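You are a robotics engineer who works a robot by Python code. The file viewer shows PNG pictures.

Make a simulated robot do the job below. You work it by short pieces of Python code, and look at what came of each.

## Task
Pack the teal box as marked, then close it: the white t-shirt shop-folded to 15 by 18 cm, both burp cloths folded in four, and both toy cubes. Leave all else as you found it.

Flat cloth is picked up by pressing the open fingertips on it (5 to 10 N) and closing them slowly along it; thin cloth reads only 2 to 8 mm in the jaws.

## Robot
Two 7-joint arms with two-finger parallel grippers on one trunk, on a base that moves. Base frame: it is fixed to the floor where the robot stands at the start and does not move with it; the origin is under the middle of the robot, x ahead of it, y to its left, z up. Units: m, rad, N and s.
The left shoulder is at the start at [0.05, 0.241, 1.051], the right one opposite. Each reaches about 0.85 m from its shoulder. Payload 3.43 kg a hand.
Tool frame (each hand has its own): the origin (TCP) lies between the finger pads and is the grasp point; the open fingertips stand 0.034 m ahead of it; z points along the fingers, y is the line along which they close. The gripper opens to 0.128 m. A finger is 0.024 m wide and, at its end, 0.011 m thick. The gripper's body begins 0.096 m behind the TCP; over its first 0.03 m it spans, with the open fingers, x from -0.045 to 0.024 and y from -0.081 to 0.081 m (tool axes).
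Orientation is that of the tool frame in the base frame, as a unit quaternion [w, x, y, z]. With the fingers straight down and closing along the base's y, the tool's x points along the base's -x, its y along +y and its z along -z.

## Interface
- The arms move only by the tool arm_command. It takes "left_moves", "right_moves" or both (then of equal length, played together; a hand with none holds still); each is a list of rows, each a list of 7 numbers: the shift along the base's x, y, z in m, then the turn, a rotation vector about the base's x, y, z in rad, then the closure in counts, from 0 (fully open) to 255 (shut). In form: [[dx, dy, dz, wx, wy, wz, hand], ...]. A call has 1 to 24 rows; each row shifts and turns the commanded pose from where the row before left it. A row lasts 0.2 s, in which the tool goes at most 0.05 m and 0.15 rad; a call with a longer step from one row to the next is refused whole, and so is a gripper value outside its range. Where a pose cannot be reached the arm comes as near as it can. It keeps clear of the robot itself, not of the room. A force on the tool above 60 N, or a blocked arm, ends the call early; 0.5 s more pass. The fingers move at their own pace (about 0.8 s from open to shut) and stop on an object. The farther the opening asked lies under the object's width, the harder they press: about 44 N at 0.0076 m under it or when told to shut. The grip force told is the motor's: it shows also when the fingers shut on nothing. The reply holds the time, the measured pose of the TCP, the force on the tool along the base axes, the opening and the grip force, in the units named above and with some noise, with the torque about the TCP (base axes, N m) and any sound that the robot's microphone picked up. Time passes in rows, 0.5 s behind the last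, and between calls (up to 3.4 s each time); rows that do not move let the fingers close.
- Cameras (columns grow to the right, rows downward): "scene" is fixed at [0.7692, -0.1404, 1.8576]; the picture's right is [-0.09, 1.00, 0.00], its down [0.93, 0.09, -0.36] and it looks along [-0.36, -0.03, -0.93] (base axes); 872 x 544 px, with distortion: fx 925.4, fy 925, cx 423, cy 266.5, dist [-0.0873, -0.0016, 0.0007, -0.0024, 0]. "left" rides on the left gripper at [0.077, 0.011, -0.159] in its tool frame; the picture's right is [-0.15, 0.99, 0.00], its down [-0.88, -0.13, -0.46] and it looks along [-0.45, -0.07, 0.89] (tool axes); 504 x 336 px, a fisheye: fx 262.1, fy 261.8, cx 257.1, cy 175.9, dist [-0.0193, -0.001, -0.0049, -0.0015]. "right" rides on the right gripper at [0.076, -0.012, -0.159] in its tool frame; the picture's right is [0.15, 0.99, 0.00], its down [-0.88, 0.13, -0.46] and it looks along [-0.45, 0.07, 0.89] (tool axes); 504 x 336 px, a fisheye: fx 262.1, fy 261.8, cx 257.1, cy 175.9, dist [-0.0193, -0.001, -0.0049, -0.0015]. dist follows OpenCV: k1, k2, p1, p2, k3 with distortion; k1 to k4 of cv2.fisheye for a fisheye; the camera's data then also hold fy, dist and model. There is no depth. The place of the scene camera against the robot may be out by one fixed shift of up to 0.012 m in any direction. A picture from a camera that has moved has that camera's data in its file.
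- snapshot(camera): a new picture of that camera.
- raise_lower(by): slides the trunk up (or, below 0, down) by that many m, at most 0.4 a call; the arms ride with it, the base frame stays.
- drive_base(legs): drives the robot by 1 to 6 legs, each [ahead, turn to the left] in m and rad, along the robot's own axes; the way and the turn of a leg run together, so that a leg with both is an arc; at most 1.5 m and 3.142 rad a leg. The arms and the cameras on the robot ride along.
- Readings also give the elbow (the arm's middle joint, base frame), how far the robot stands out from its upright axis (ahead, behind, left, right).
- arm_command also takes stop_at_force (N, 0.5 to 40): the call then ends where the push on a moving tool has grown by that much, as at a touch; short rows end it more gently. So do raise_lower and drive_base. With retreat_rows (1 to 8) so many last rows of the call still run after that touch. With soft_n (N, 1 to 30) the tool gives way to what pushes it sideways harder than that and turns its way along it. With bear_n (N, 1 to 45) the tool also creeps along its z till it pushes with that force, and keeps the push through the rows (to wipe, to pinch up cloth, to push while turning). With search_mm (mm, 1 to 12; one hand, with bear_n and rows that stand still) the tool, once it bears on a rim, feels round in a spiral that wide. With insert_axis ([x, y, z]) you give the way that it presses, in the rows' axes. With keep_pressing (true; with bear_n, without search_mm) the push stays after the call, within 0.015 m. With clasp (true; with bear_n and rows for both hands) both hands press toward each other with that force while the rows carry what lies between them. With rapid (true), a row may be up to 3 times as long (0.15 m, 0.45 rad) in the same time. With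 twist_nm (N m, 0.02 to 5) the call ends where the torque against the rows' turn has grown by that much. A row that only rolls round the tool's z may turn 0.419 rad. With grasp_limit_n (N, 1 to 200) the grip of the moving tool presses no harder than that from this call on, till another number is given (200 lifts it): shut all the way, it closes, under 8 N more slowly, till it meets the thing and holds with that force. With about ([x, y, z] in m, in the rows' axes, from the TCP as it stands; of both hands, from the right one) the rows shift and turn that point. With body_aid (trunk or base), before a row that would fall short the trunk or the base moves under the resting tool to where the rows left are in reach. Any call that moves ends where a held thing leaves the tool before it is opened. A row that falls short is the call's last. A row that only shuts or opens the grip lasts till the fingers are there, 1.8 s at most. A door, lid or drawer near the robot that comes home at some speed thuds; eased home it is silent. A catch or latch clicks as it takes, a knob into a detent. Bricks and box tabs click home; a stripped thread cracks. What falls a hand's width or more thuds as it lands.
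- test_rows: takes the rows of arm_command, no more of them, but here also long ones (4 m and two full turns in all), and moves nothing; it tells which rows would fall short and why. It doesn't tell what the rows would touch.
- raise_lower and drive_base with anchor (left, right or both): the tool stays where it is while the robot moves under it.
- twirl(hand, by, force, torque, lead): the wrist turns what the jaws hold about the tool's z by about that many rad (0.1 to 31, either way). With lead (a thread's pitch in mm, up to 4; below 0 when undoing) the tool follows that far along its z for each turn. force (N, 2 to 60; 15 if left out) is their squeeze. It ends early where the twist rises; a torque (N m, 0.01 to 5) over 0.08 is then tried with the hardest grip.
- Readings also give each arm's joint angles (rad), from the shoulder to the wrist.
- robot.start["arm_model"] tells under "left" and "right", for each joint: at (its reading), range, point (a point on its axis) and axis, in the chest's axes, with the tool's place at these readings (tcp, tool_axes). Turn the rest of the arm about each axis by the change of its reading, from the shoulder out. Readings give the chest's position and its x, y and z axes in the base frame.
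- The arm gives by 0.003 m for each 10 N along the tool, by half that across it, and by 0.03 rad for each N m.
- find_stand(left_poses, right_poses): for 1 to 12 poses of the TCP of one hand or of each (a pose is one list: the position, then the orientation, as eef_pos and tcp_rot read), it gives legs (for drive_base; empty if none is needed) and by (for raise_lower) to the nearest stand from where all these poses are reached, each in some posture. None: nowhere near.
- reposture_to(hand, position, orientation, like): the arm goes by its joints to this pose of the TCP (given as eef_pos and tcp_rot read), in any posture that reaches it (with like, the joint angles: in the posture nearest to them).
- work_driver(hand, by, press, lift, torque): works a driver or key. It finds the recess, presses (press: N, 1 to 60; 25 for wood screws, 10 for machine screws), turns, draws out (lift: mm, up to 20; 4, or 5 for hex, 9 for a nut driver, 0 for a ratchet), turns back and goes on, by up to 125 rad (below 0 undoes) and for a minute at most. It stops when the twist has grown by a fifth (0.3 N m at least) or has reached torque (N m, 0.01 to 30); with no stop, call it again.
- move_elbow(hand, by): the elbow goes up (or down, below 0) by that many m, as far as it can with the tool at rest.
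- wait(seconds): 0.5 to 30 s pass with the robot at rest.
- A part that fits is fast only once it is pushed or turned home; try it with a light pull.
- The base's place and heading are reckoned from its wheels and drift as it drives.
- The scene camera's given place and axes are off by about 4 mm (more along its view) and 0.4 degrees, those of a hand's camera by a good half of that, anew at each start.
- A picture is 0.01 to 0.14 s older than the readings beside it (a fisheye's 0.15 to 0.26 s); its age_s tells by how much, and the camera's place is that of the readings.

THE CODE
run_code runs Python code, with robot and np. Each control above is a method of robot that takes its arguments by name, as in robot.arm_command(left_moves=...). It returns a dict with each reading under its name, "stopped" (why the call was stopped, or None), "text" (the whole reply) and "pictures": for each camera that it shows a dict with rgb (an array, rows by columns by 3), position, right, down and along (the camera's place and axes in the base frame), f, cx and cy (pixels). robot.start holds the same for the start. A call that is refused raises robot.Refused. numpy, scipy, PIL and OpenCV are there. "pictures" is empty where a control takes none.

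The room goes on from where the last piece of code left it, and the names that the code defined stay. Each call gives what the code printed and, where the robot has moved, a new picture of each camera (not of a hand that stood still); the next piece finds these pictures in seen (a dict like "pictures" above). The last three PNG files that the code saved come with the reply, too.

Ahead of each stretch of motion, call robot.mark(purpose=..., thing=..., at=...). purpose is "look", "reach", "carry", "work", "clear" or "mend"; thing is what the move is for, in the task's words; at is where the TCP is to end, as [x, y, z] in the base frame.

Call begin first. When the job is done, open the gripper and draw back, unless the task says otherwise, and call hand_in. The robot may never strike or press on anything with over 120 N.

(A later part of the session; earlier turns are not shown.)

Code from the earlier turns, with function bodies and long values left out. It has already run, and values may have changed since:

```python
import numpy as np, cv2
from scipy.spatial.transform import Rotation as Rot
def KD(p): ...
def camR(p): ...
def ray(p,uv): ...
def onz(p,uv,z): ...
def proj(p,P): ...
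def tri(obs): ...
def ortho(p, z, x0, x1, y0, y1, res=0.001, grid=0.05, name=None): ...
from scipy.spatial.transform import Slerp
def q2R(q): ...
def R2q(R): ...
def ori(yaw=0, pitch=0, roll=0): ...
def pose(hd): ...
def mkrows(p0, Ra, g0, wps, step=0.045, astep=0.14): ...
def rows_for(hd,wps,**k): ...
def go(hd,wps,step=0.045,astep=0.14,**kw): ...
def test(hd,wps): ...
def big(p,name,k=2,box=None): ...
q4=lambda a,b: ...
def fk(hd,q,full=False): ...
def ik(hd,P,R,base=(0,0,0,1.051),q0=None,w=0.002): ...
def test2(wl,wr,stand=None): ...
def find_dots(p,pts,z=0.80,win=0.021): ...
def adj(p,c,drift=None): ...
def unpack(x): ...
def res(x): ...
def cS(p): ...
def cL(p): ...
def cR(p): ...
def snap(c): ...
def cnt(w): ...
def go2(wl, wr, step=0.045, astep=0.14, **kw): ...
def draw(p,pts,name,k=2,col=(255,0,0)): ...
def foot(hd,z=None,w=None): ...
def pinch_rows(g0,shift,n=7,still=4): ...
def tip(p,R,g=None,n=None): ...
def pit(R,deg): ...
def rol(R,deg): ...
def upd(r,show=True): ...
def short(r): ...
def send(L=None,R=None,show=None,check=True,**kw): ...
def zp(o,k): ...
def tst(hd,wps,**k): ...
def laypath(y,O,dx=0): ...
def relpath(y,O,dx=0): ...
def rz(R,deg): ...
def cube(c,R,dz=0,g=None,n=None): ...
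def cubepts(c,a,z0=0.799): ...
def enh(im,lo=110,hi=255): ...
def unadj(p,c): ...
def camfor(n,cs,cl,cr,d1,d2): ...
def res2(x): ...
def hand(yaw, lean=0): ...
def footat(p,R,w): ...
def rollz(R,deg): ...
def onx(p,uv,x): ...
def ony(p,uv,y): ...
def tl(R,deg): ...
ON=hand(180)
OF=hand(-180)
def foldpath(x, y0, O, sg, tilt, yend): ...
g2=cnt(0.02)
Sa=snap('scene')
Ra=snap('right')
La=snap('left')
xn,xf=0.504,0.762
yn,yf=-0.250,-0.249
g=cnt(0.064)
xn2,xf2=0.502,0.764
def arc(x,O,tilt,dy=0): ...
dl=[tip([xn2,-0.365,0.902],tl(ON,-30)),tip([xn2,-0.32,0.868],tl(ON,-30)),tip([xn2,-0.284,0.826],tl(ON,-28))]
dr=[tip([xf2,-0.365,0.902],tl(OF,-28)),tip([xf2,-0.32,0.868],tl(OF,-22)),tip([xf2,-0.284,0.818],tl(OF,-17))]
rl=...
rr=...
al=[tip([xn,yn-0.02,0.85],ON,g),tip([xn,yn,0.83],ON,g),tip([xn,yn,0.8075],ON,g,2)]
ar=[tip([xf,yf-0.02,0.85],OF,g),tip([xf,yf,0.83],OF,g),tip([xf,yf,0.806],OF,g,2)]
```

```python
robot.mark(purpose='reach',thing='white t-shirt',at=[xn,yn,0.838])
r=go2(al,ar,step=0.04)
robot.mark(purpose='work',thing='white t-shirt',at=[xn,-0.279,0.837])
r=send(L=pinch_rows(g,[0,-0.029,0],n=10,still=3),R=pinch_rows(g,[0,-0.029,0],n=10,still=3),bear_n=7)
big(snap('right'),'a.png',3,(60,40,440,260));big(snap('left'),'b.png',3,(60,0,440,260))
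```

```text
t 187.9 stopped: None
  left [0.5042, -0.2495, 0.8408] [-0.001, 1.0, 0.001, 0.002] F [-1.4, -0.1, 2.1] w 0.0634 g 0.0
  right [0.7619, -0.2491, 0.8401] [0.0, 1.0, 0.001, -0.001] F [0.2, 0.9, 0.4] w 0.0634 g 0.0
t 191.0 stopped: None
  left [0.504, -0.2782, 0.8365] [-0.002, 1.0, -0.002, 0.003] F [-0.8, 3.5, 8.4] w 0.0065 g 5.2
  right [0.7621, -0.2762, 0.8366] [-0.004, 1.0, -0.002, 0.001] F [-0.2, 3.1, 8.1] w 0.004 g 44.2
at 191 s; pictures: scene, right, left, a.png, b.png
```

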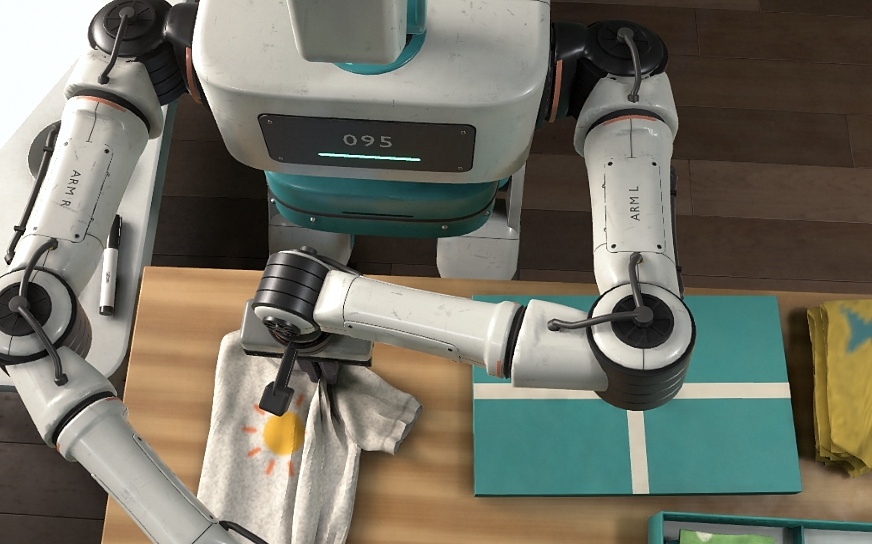

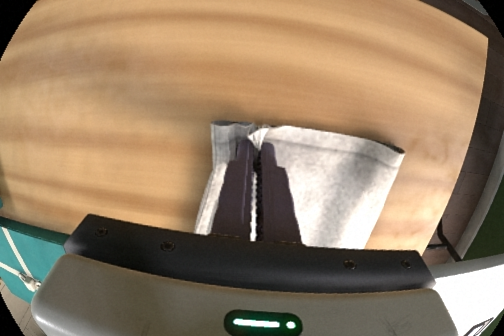

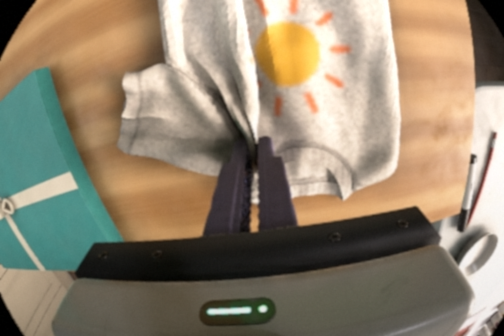

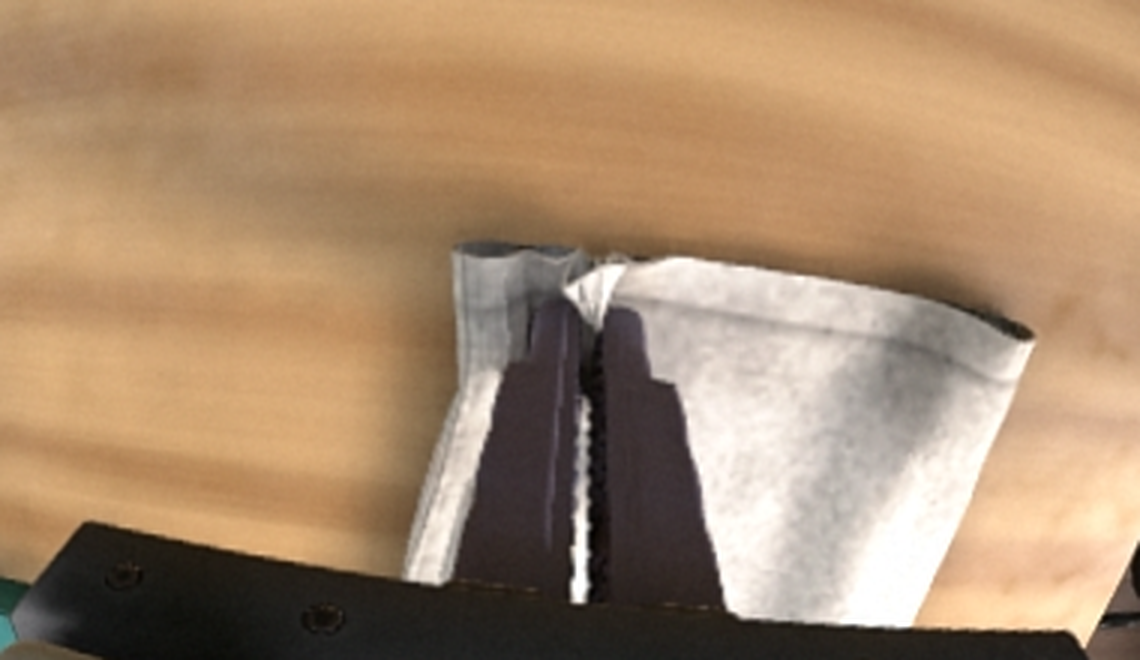

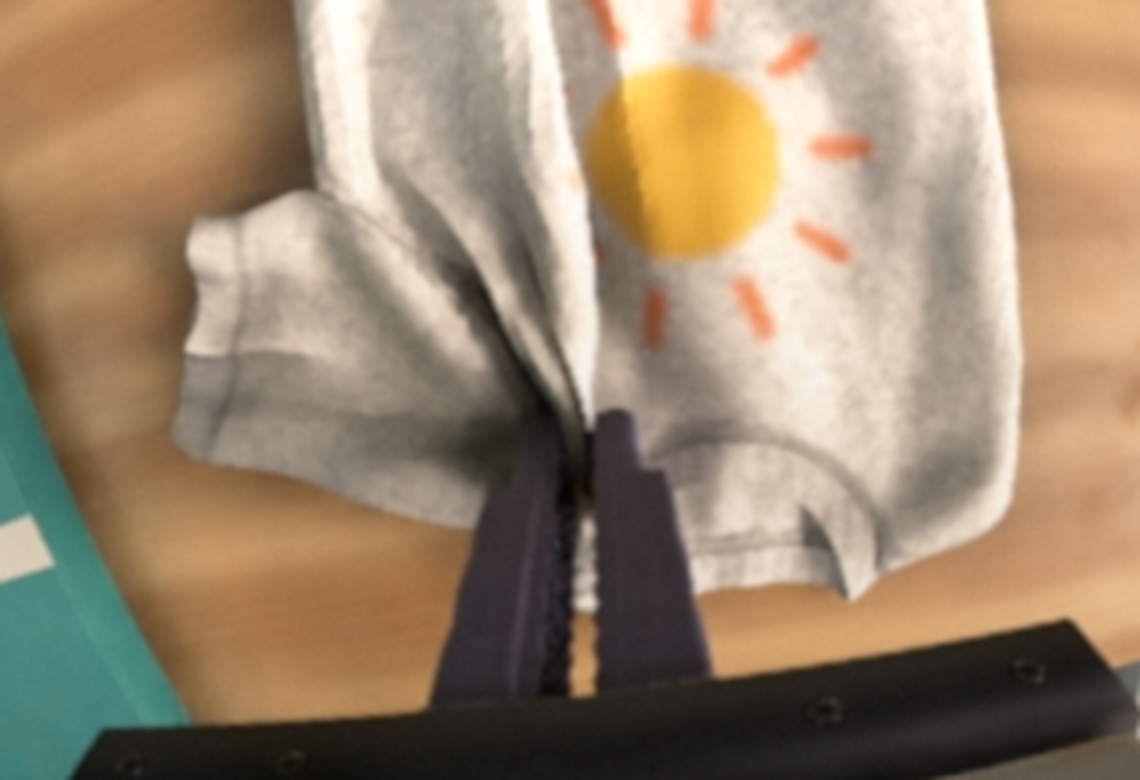

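```python
robot.mark(purpose='work',thing='white t-shirt',at=[xn,-0.373,0.95])
r=go2(arc(xn2,ON,30),arc(xf2,OF,28),step=0.022)
big(snap('right'),'a.png',3,(60,20,440,260));big(snap('left'),'b.png',3,(60,0,440,260));big(snap('scene'),'c.png',3,(100,280,500,544))
```

```text
t 193.5 stopped: None
  left [0.5027, -0.3743, 0.9479] [0.259, 0.966, 0.0, -0.004] F [-0.4, 1.3, 0.6] w 0.0044 g 43.6
  right [0.7638, -0.3759, 0.9462] [0.245, 0.969, 0.002, -0.003] F [1.4, 0.8, -1.1] w 0.004 g 44.0
at 194 s; pictures: scene, right, left, a.png, b.png, c.png
```

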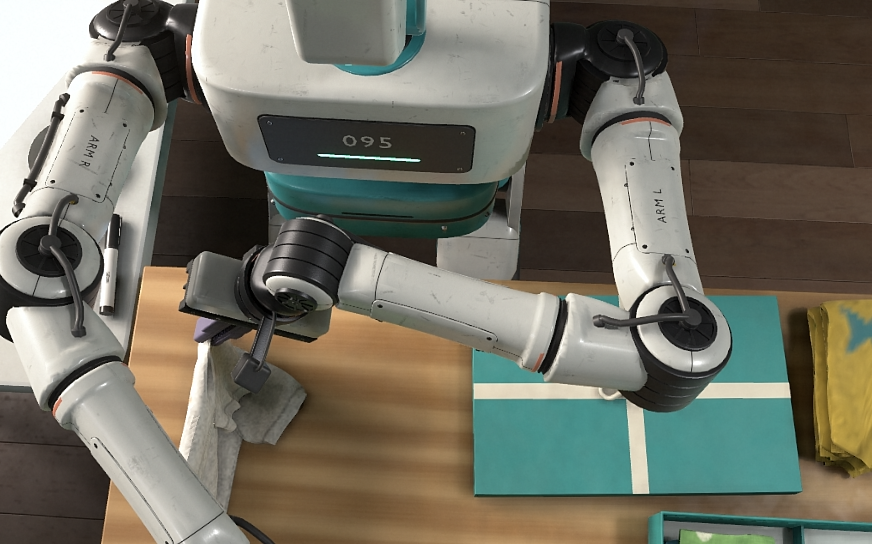

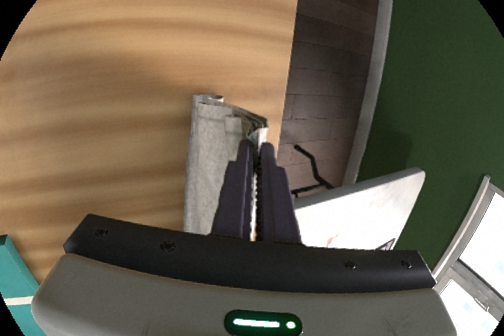

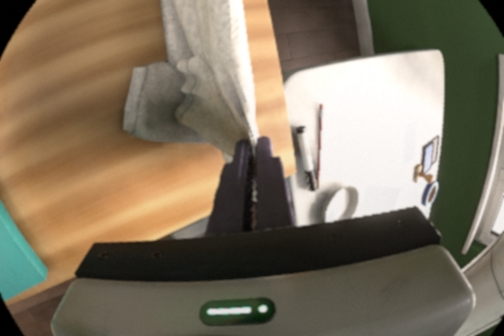

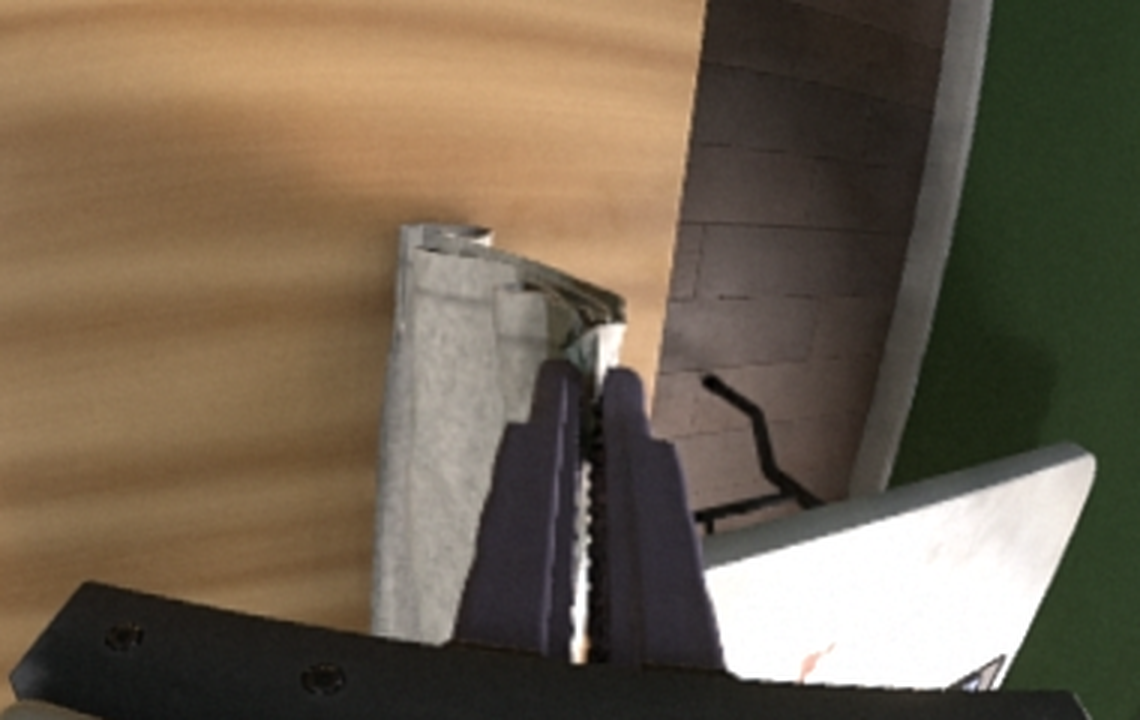

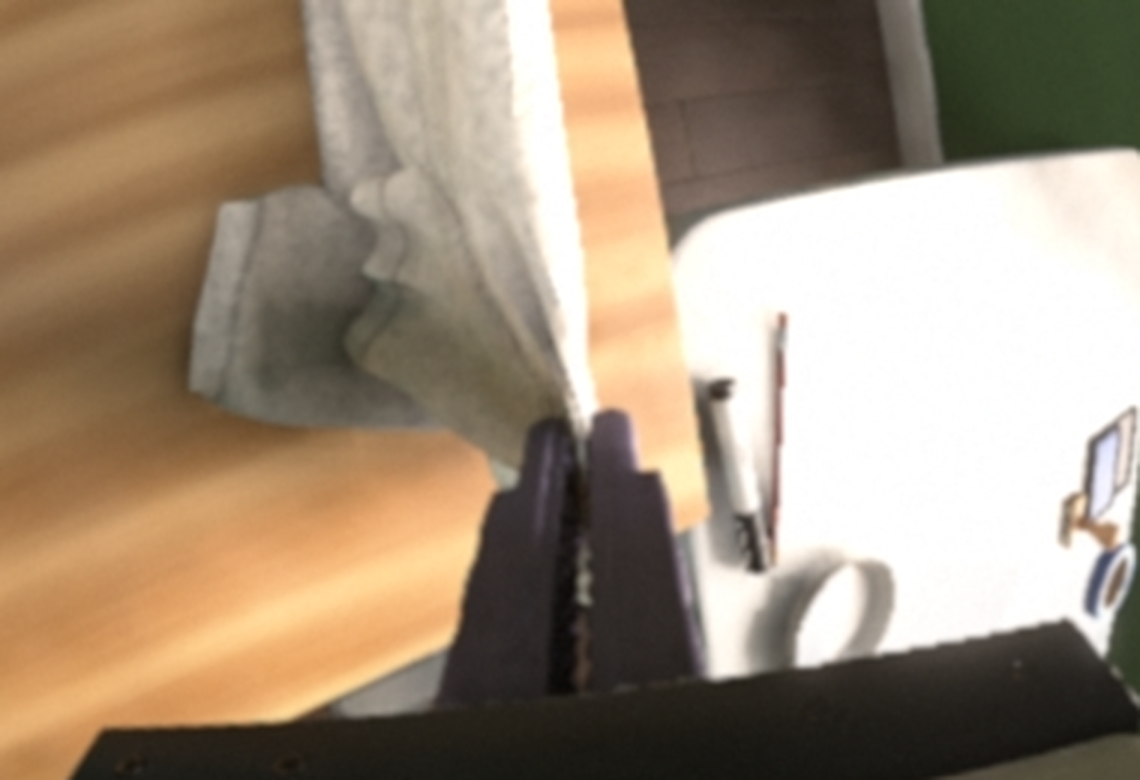

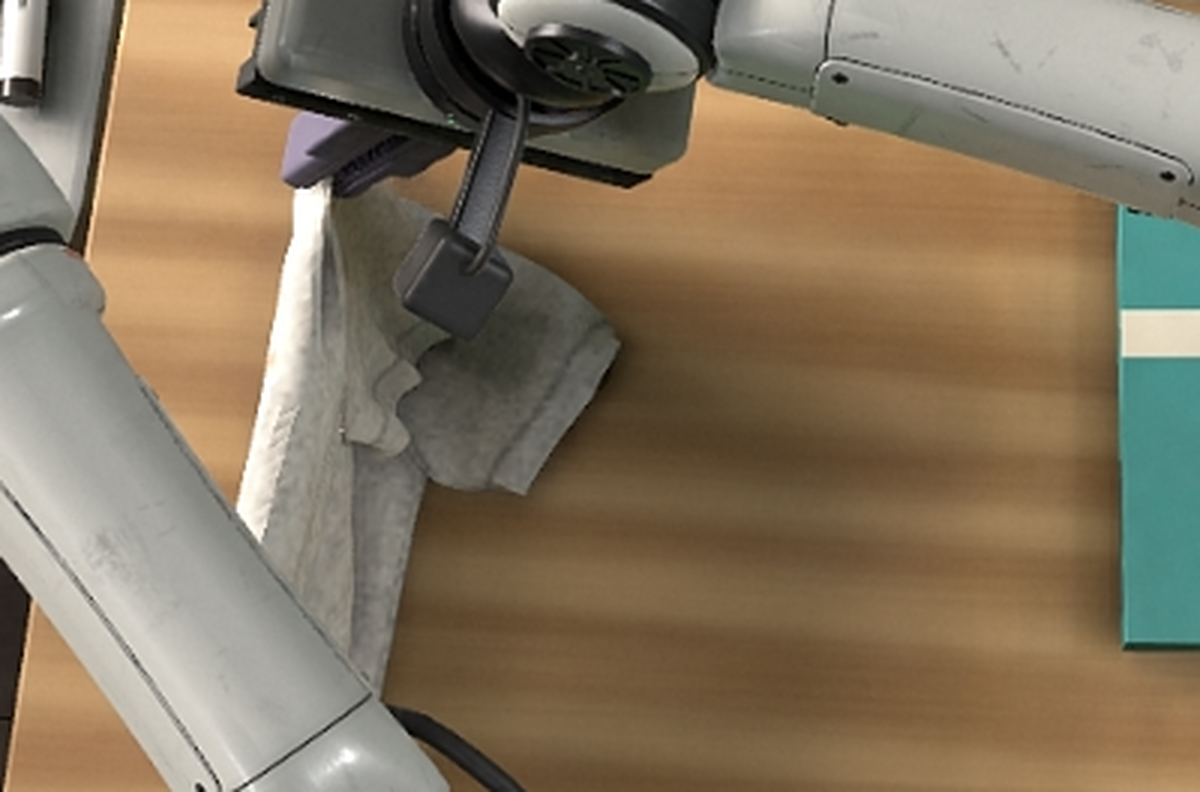

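```python
robot.mark(purpose='work',thing='white t-shirt',at=[xn,-0.266,0.856])
dl=[tip([xn2,-0.37,0.90],tl(ON,-30)),tip([xn2,-0.32,0.866],tl(ON,-30)),tip([xn2,-0.282,0.826],tl(ON,-28))]
dr=[tip([xf2,-0.37,0.90],tl(OF,-28)),tip([xf2,-0.32,0.864],tl(OF,-22)),tip([xf2,-0.282,0.816],tl(OF,-17))]
r=go2(dl,dr,step=0.016)
big(snap('left'),'b.png',3,(60,0,440,260))
robot.mark(purpose='clear',thing='white t-shirt',at=[xn,-0.237,0.914])
rr[0]=tip([xf2,-0.281,0.816],tl(OF,-16),g2,2); rl[0]=tip([xn2,-0.281,0.826],tl(ON,-27),g2,2)
r=go2(rl,rr,step=0.025)
Sa=snap('scene');Ra=snap('right');La=snap('left')
ortho(La,0.815,0.42,0.72,-0.45,-0.17,0.0004,name='c.png',grid=0.02)
ortho(Ra,0.81,0.6,0.82,-0.45,-0.17,0.0004,name='a.png',grid=0.02)
```

```text
t 196.4 stopped: None
  left [0.5015, -0.2649, 0.855] [0.244, 0.97, 0.0, 0.0] F [-1.1, -1.6, 2.3] w 0.0044 g 43.8
  right [0.7635, -0.2721, 0.8477] [0.149, 0.989, -0.003, 0.0] F [0.7, -1.3, 0.2] w 0.004 g 43.8
t 198.5 stopped: None
  left [0.5018, -0.2379, 0.9141] [0.042, 0.999, -0.001, 0.003] F [-1.2, -0.3, -0.1] w 0.0204 g 0.1
  right [0.7647, -0.2451, 0.9098] [-0.001, 1.0, 0.0, -0.001] F [0.8, -0.5, -1.3] w 0.0199 g 0.1
at 199 s; pictures: scene, right, left, b.png, c.png, a.png
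```

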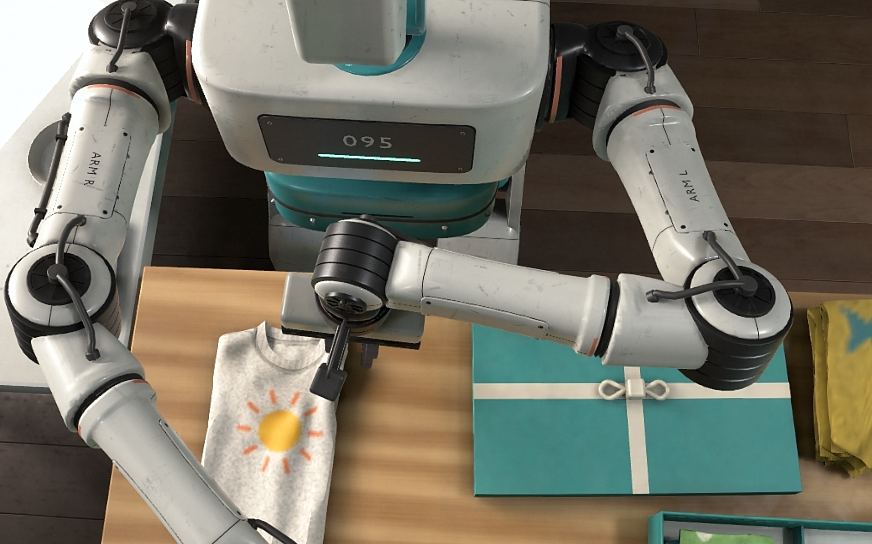

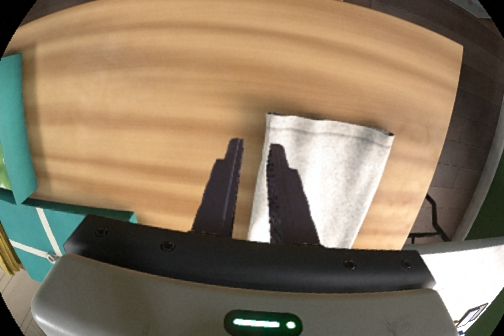

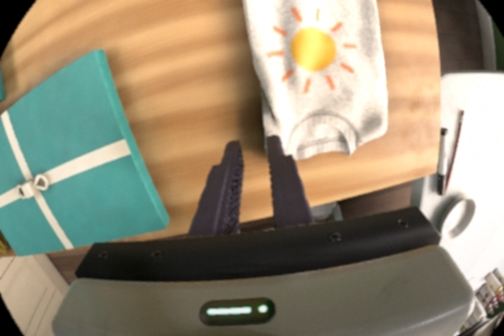

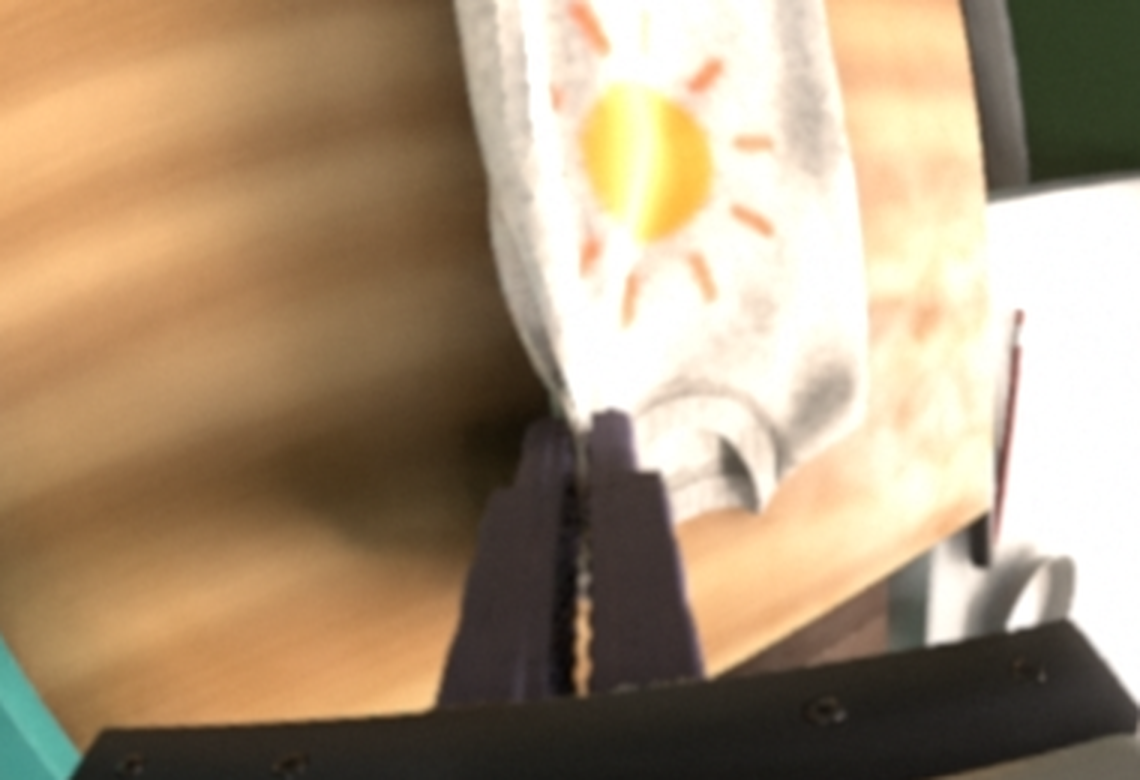

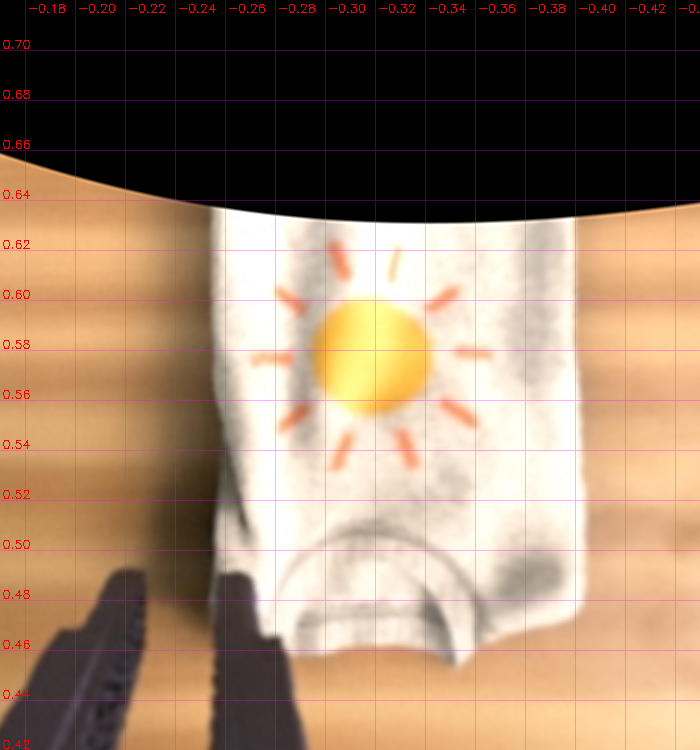

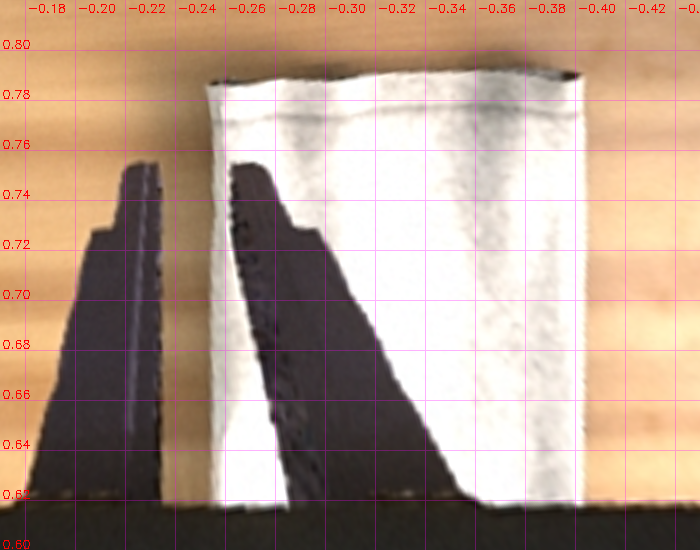

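```python
O3=hand(270); g=cnt(0.10); p3=np.array([0.637,-0.329,0.0])
wl=[tip([0.60,-0.29,0.885],hand(250),g),tip(p3+[0,0,0.85],O3,g),tip(p3+[0,0,0.812],O3,g,2)]
wr=[tip([0.735,-0.47,0.905],tl(OF,35),0),tip([0.72,-0.52,0.90],tl(OF,45),0),(None,None,None)]
go2(wl,wr,dry=True)
robot.mark(purpose='reach',thing='white t-shirt',at=[0.637,-0.329,0.838])
r=go2(wl,wr)
Sa=snap('scene'); ortho(Sa,0.815,0.42,0.72,-0.45,-0.17,0.0004,name='c.png',grid=0.02)
robot.mark(purpose='work',thing='white t-shirt',at=[0.637,-0.329,0.837])
r=send(L=pinch_rows(g,[0,0,0],n=14,still=4),bear_n=8)
big(snap('right'),'a.png',3,(80,20,440,240));big(snap('left'),'b.png',3,(60,0,440,260))
```

```text
14 every row is in reach
t 201.8 stopped: None
  left [0.6363, -0.3287, 0.8455] [-0.001, 0.706, 0.708, 0.001] F [-0.4, 0.5, 2.3] w 0.0993 g 0.0
  right [0.7194, -0.5447, 0.9247] [-0.382, 0.924, 0.001, 0.002] F [0.8, 1.2, -0.4] w 0.1277 g 0.0
t 217.1 stopped: None
  left [0.6357, -0.3295, 0.8397] [-0.001, 0.707, 0.707, -0.002] F [-1.9, 0.2, 8.2] w 0.0082 g 5.3
at 217 s; pictures: scene, right, left, c.png, a.png, b.png
```

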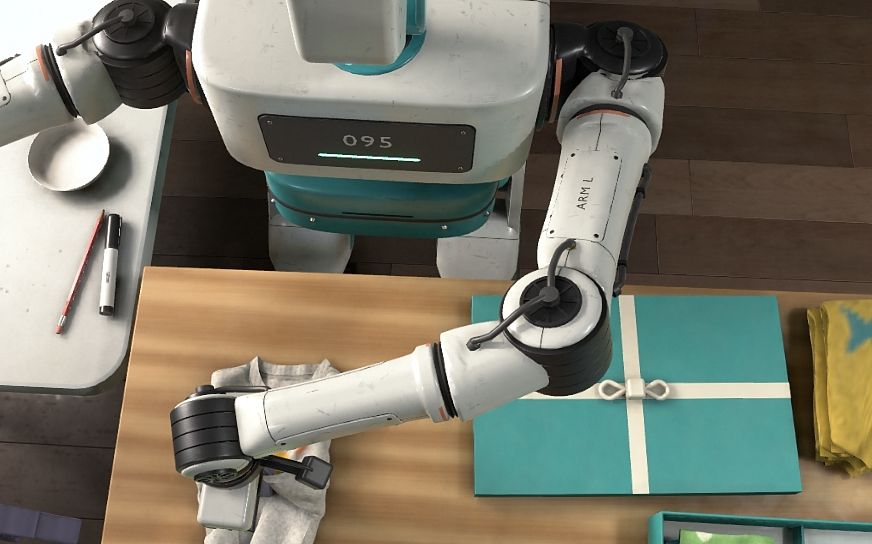

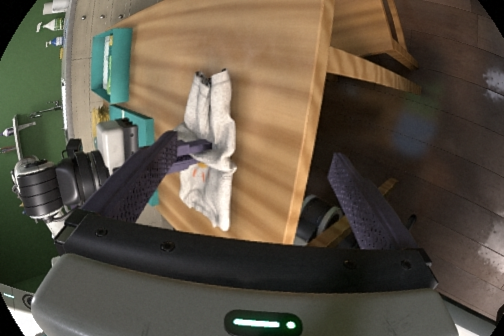

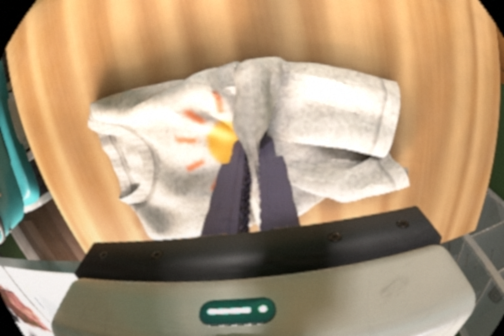

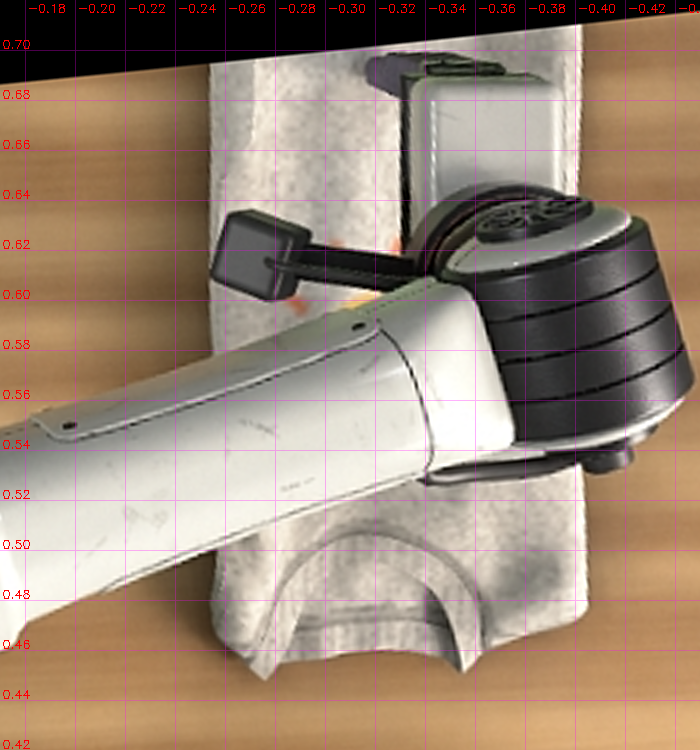

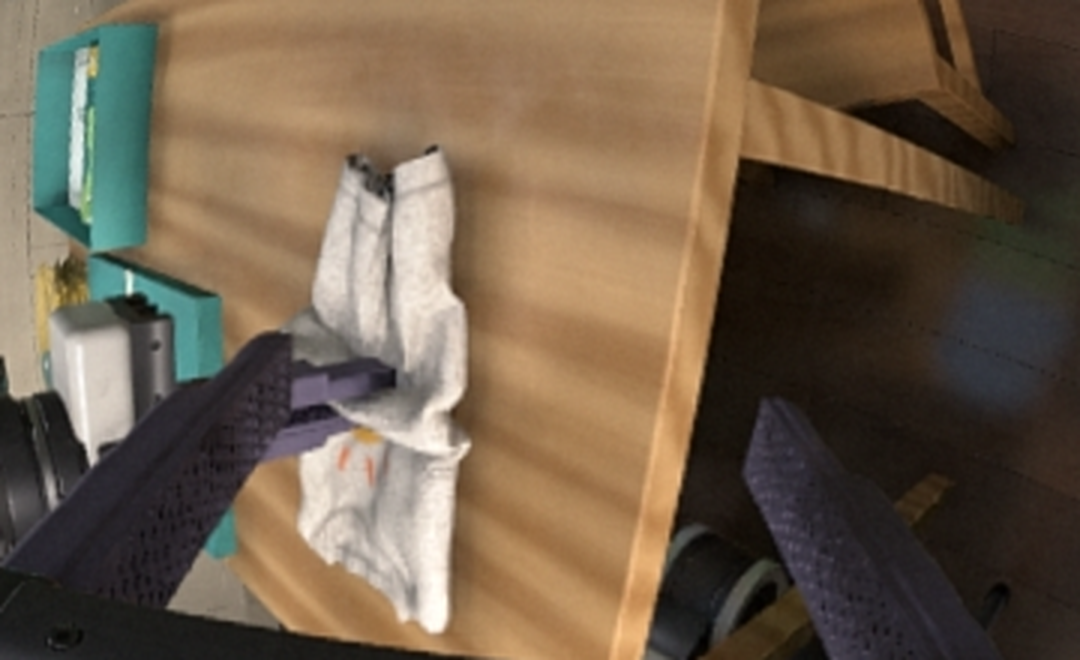

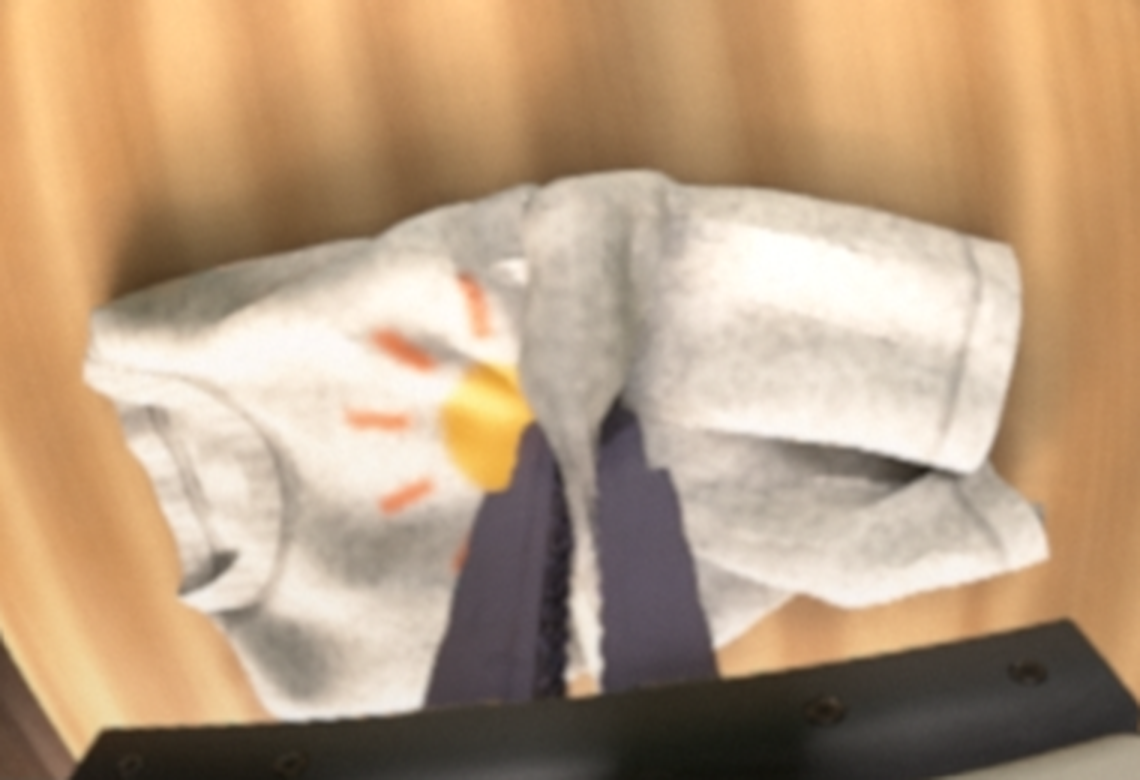

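```python
robot.mark(purpose='work',thing='white t-shirt',at=[0.637,-0.325,1.0])
r=go('left',[tip([0.636,-0.329,0.88],O3),tip([0.636,-0.325,0.965],O3)],step=0.02)
big(snap('right'),'a.png',3,(20,20,380,240));big(snap('left'),'b.png',3,(60,0,440,260));big(snap('scene'),'c.png',3,(100,300,450,544))
```

```text
t 219.2 stopped: None
  left [0.637, -0.3245, 0.996] [0.001, 0.707, 0.707, 0.002] F [-0.8, -0.7, -2.0] w 0.0042 g 41.0
at 220 s; pictures: scene, left, a.png, b.png, c.png
```

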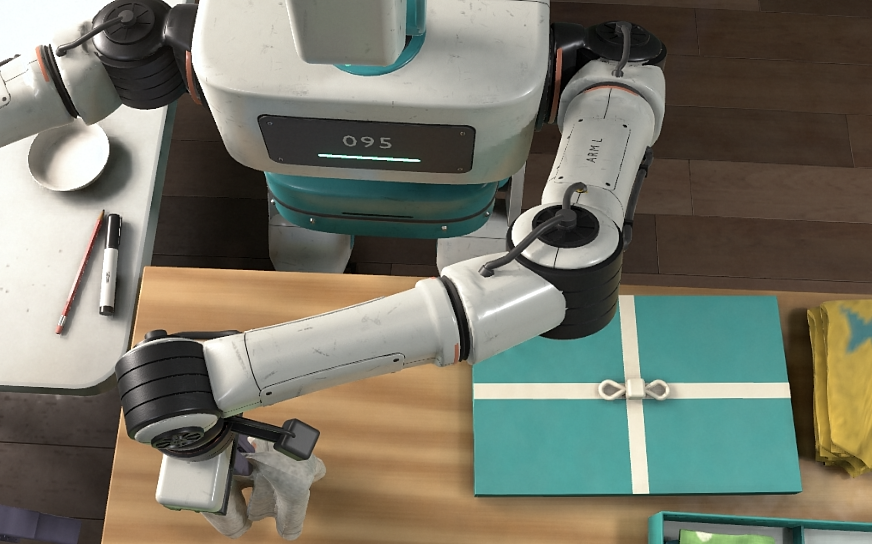

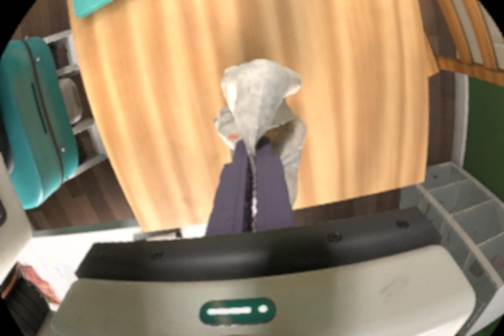

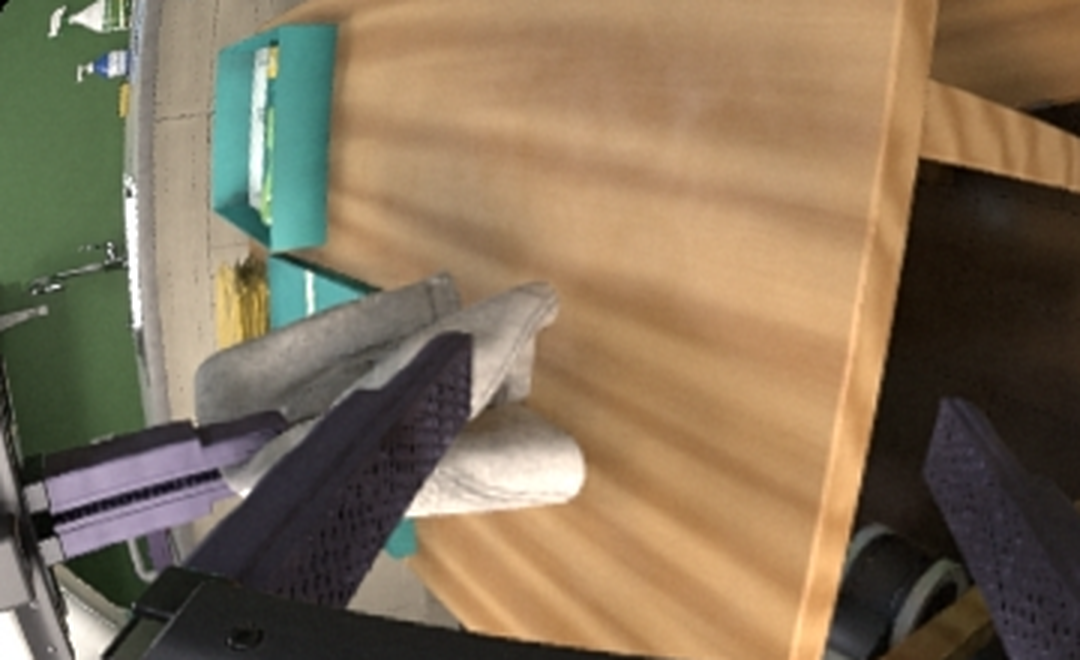

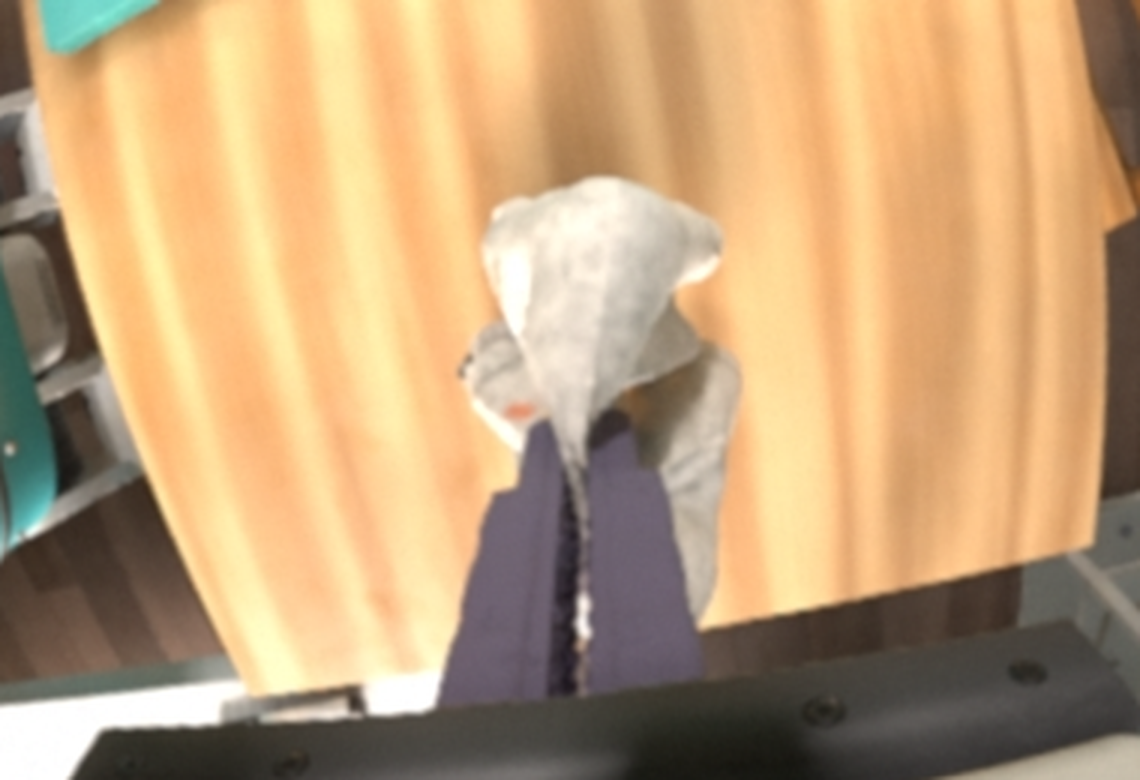

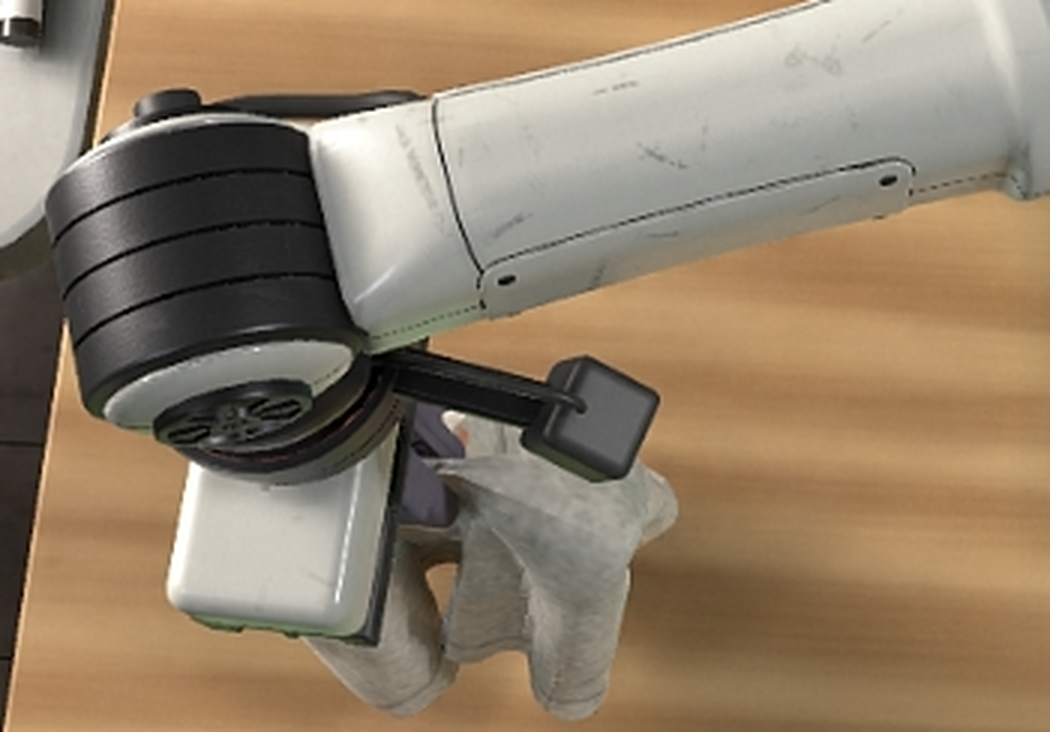

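```python
robot.mark(purpose='carry',thing='white t-shirt',at=[0.70,-0.27,0.985])
r=go('left',[tip([0.71,-0.27,0.955],hand(185))])
Ra=snap('right'); big(Ra,'a.png',5,(80,20,280,190));big(snap('left'),'b.png',3,(60,0,440,260))
```

```text
t 222.8 stopped: None
  left [0.7092, -0.2699, 0.9894] [-0.001, 0.999, 0.044, 0.002] F [-1.8, 0.2, -1.5] w 0.004 g 40.5
at 223 s; pictures: scene, left, a.png, b.png
```

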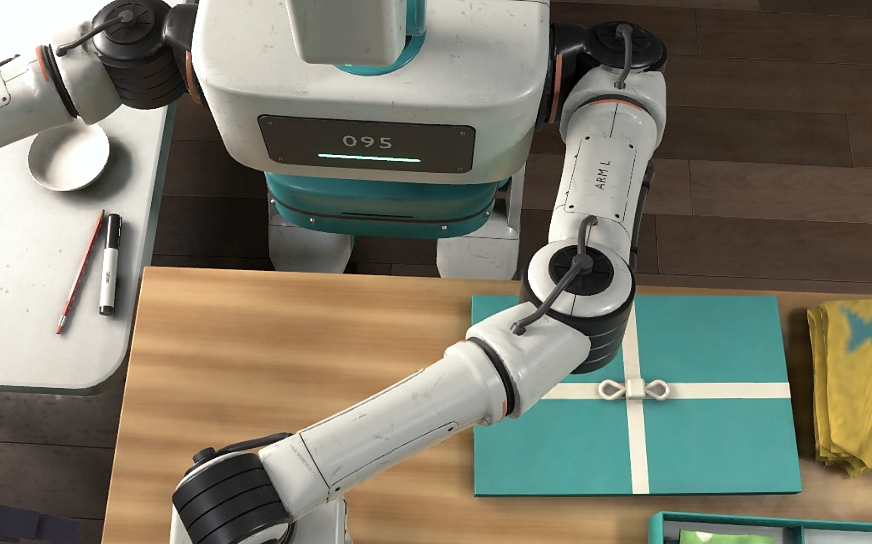

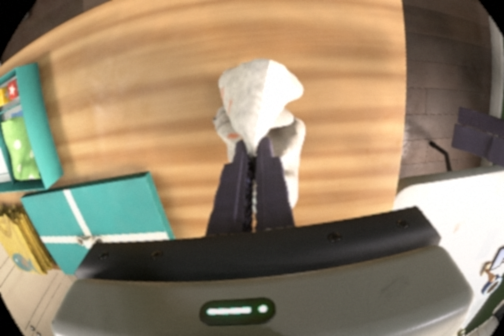

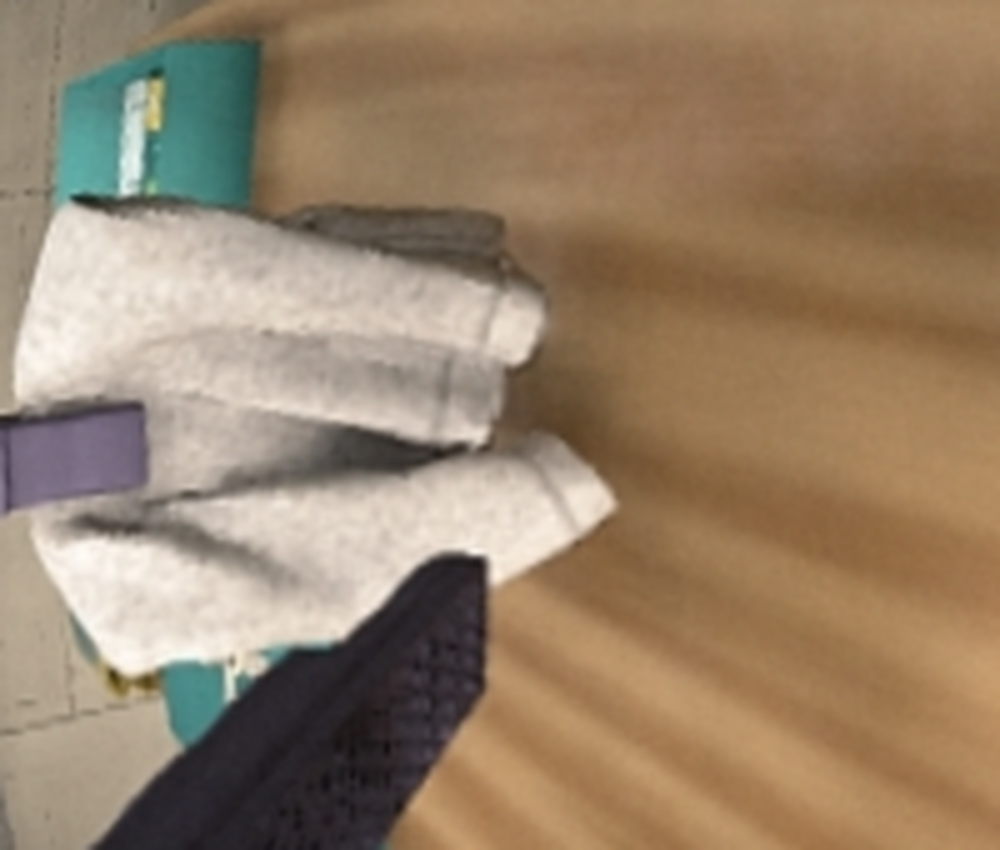

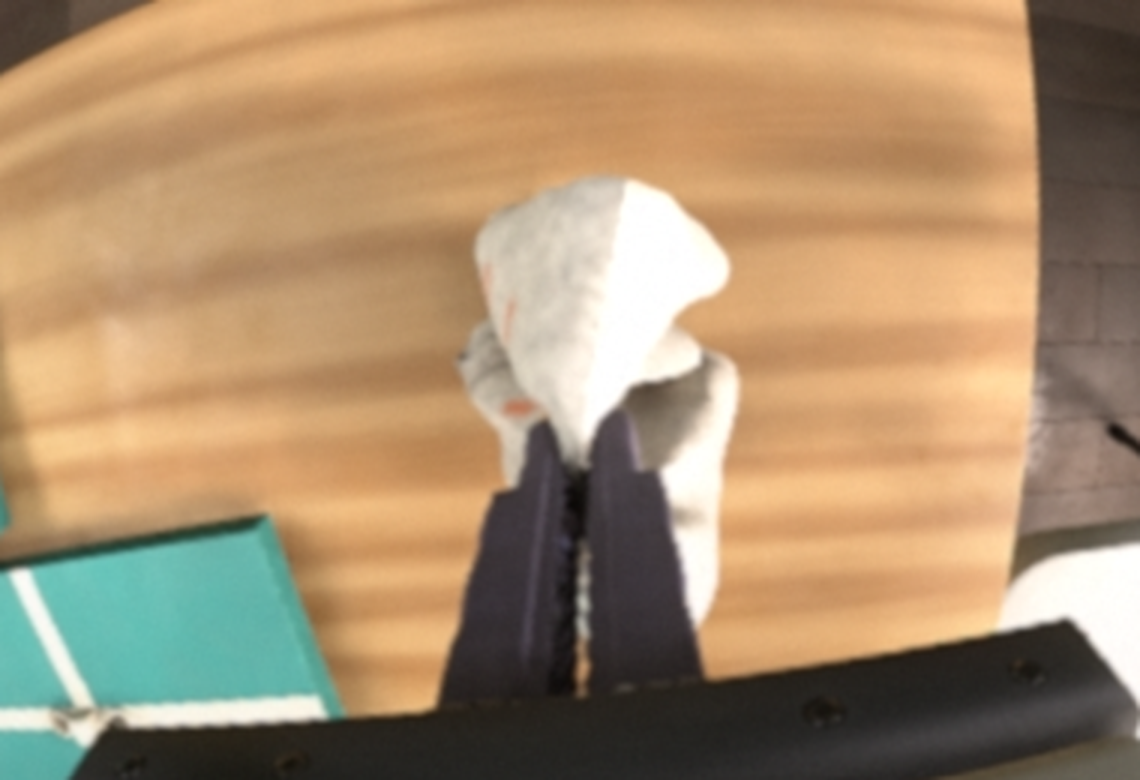

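```python
TL=np.array([0.72,-0.25,0.955]); HRs=hand(-90,58)
robot.mark(purpose='mend',thing='white t-shirt',at=[0.72,-0.40,1.0])
wl=[tip(TL+[-0.005,-0.01,0],hand(138)),tip(TL,hand(90))]
wr=[tip([0.72,-0.47,0.96],Slerp([0,1],Rot.concatenate([pose('right')[1],HRs]))(0.5),cnt(0.10)),tip(TL+[0,-0.135,0.03],HRs,cnt(0.085))]
go2(wl,wr,dry=True)
r=go2(wl,wr)
Ra=snap('right');La=snap('left'); big(Ra,'a.png',3,(80,0,440,240));big(La,'b.png',3,(60,0,440,260))
```

```text
12 every row is in reach
t 226.2 stopped: None
  left [0.721, -0.2492, 0.9886] [-0.001, 0.708, -0.706, -0.001] F [0.1, -1.5, 0.0] w 0.004 g 39.2
  right [0.7206, -0.4141, 1.0022] [-0.343, 0.617, 0.619, 0.345] F [1.2, -1.1, -0.9] w 0.0846 g 0.1
at 226 s; pictures: scene, right, left, a.png, b.png
```

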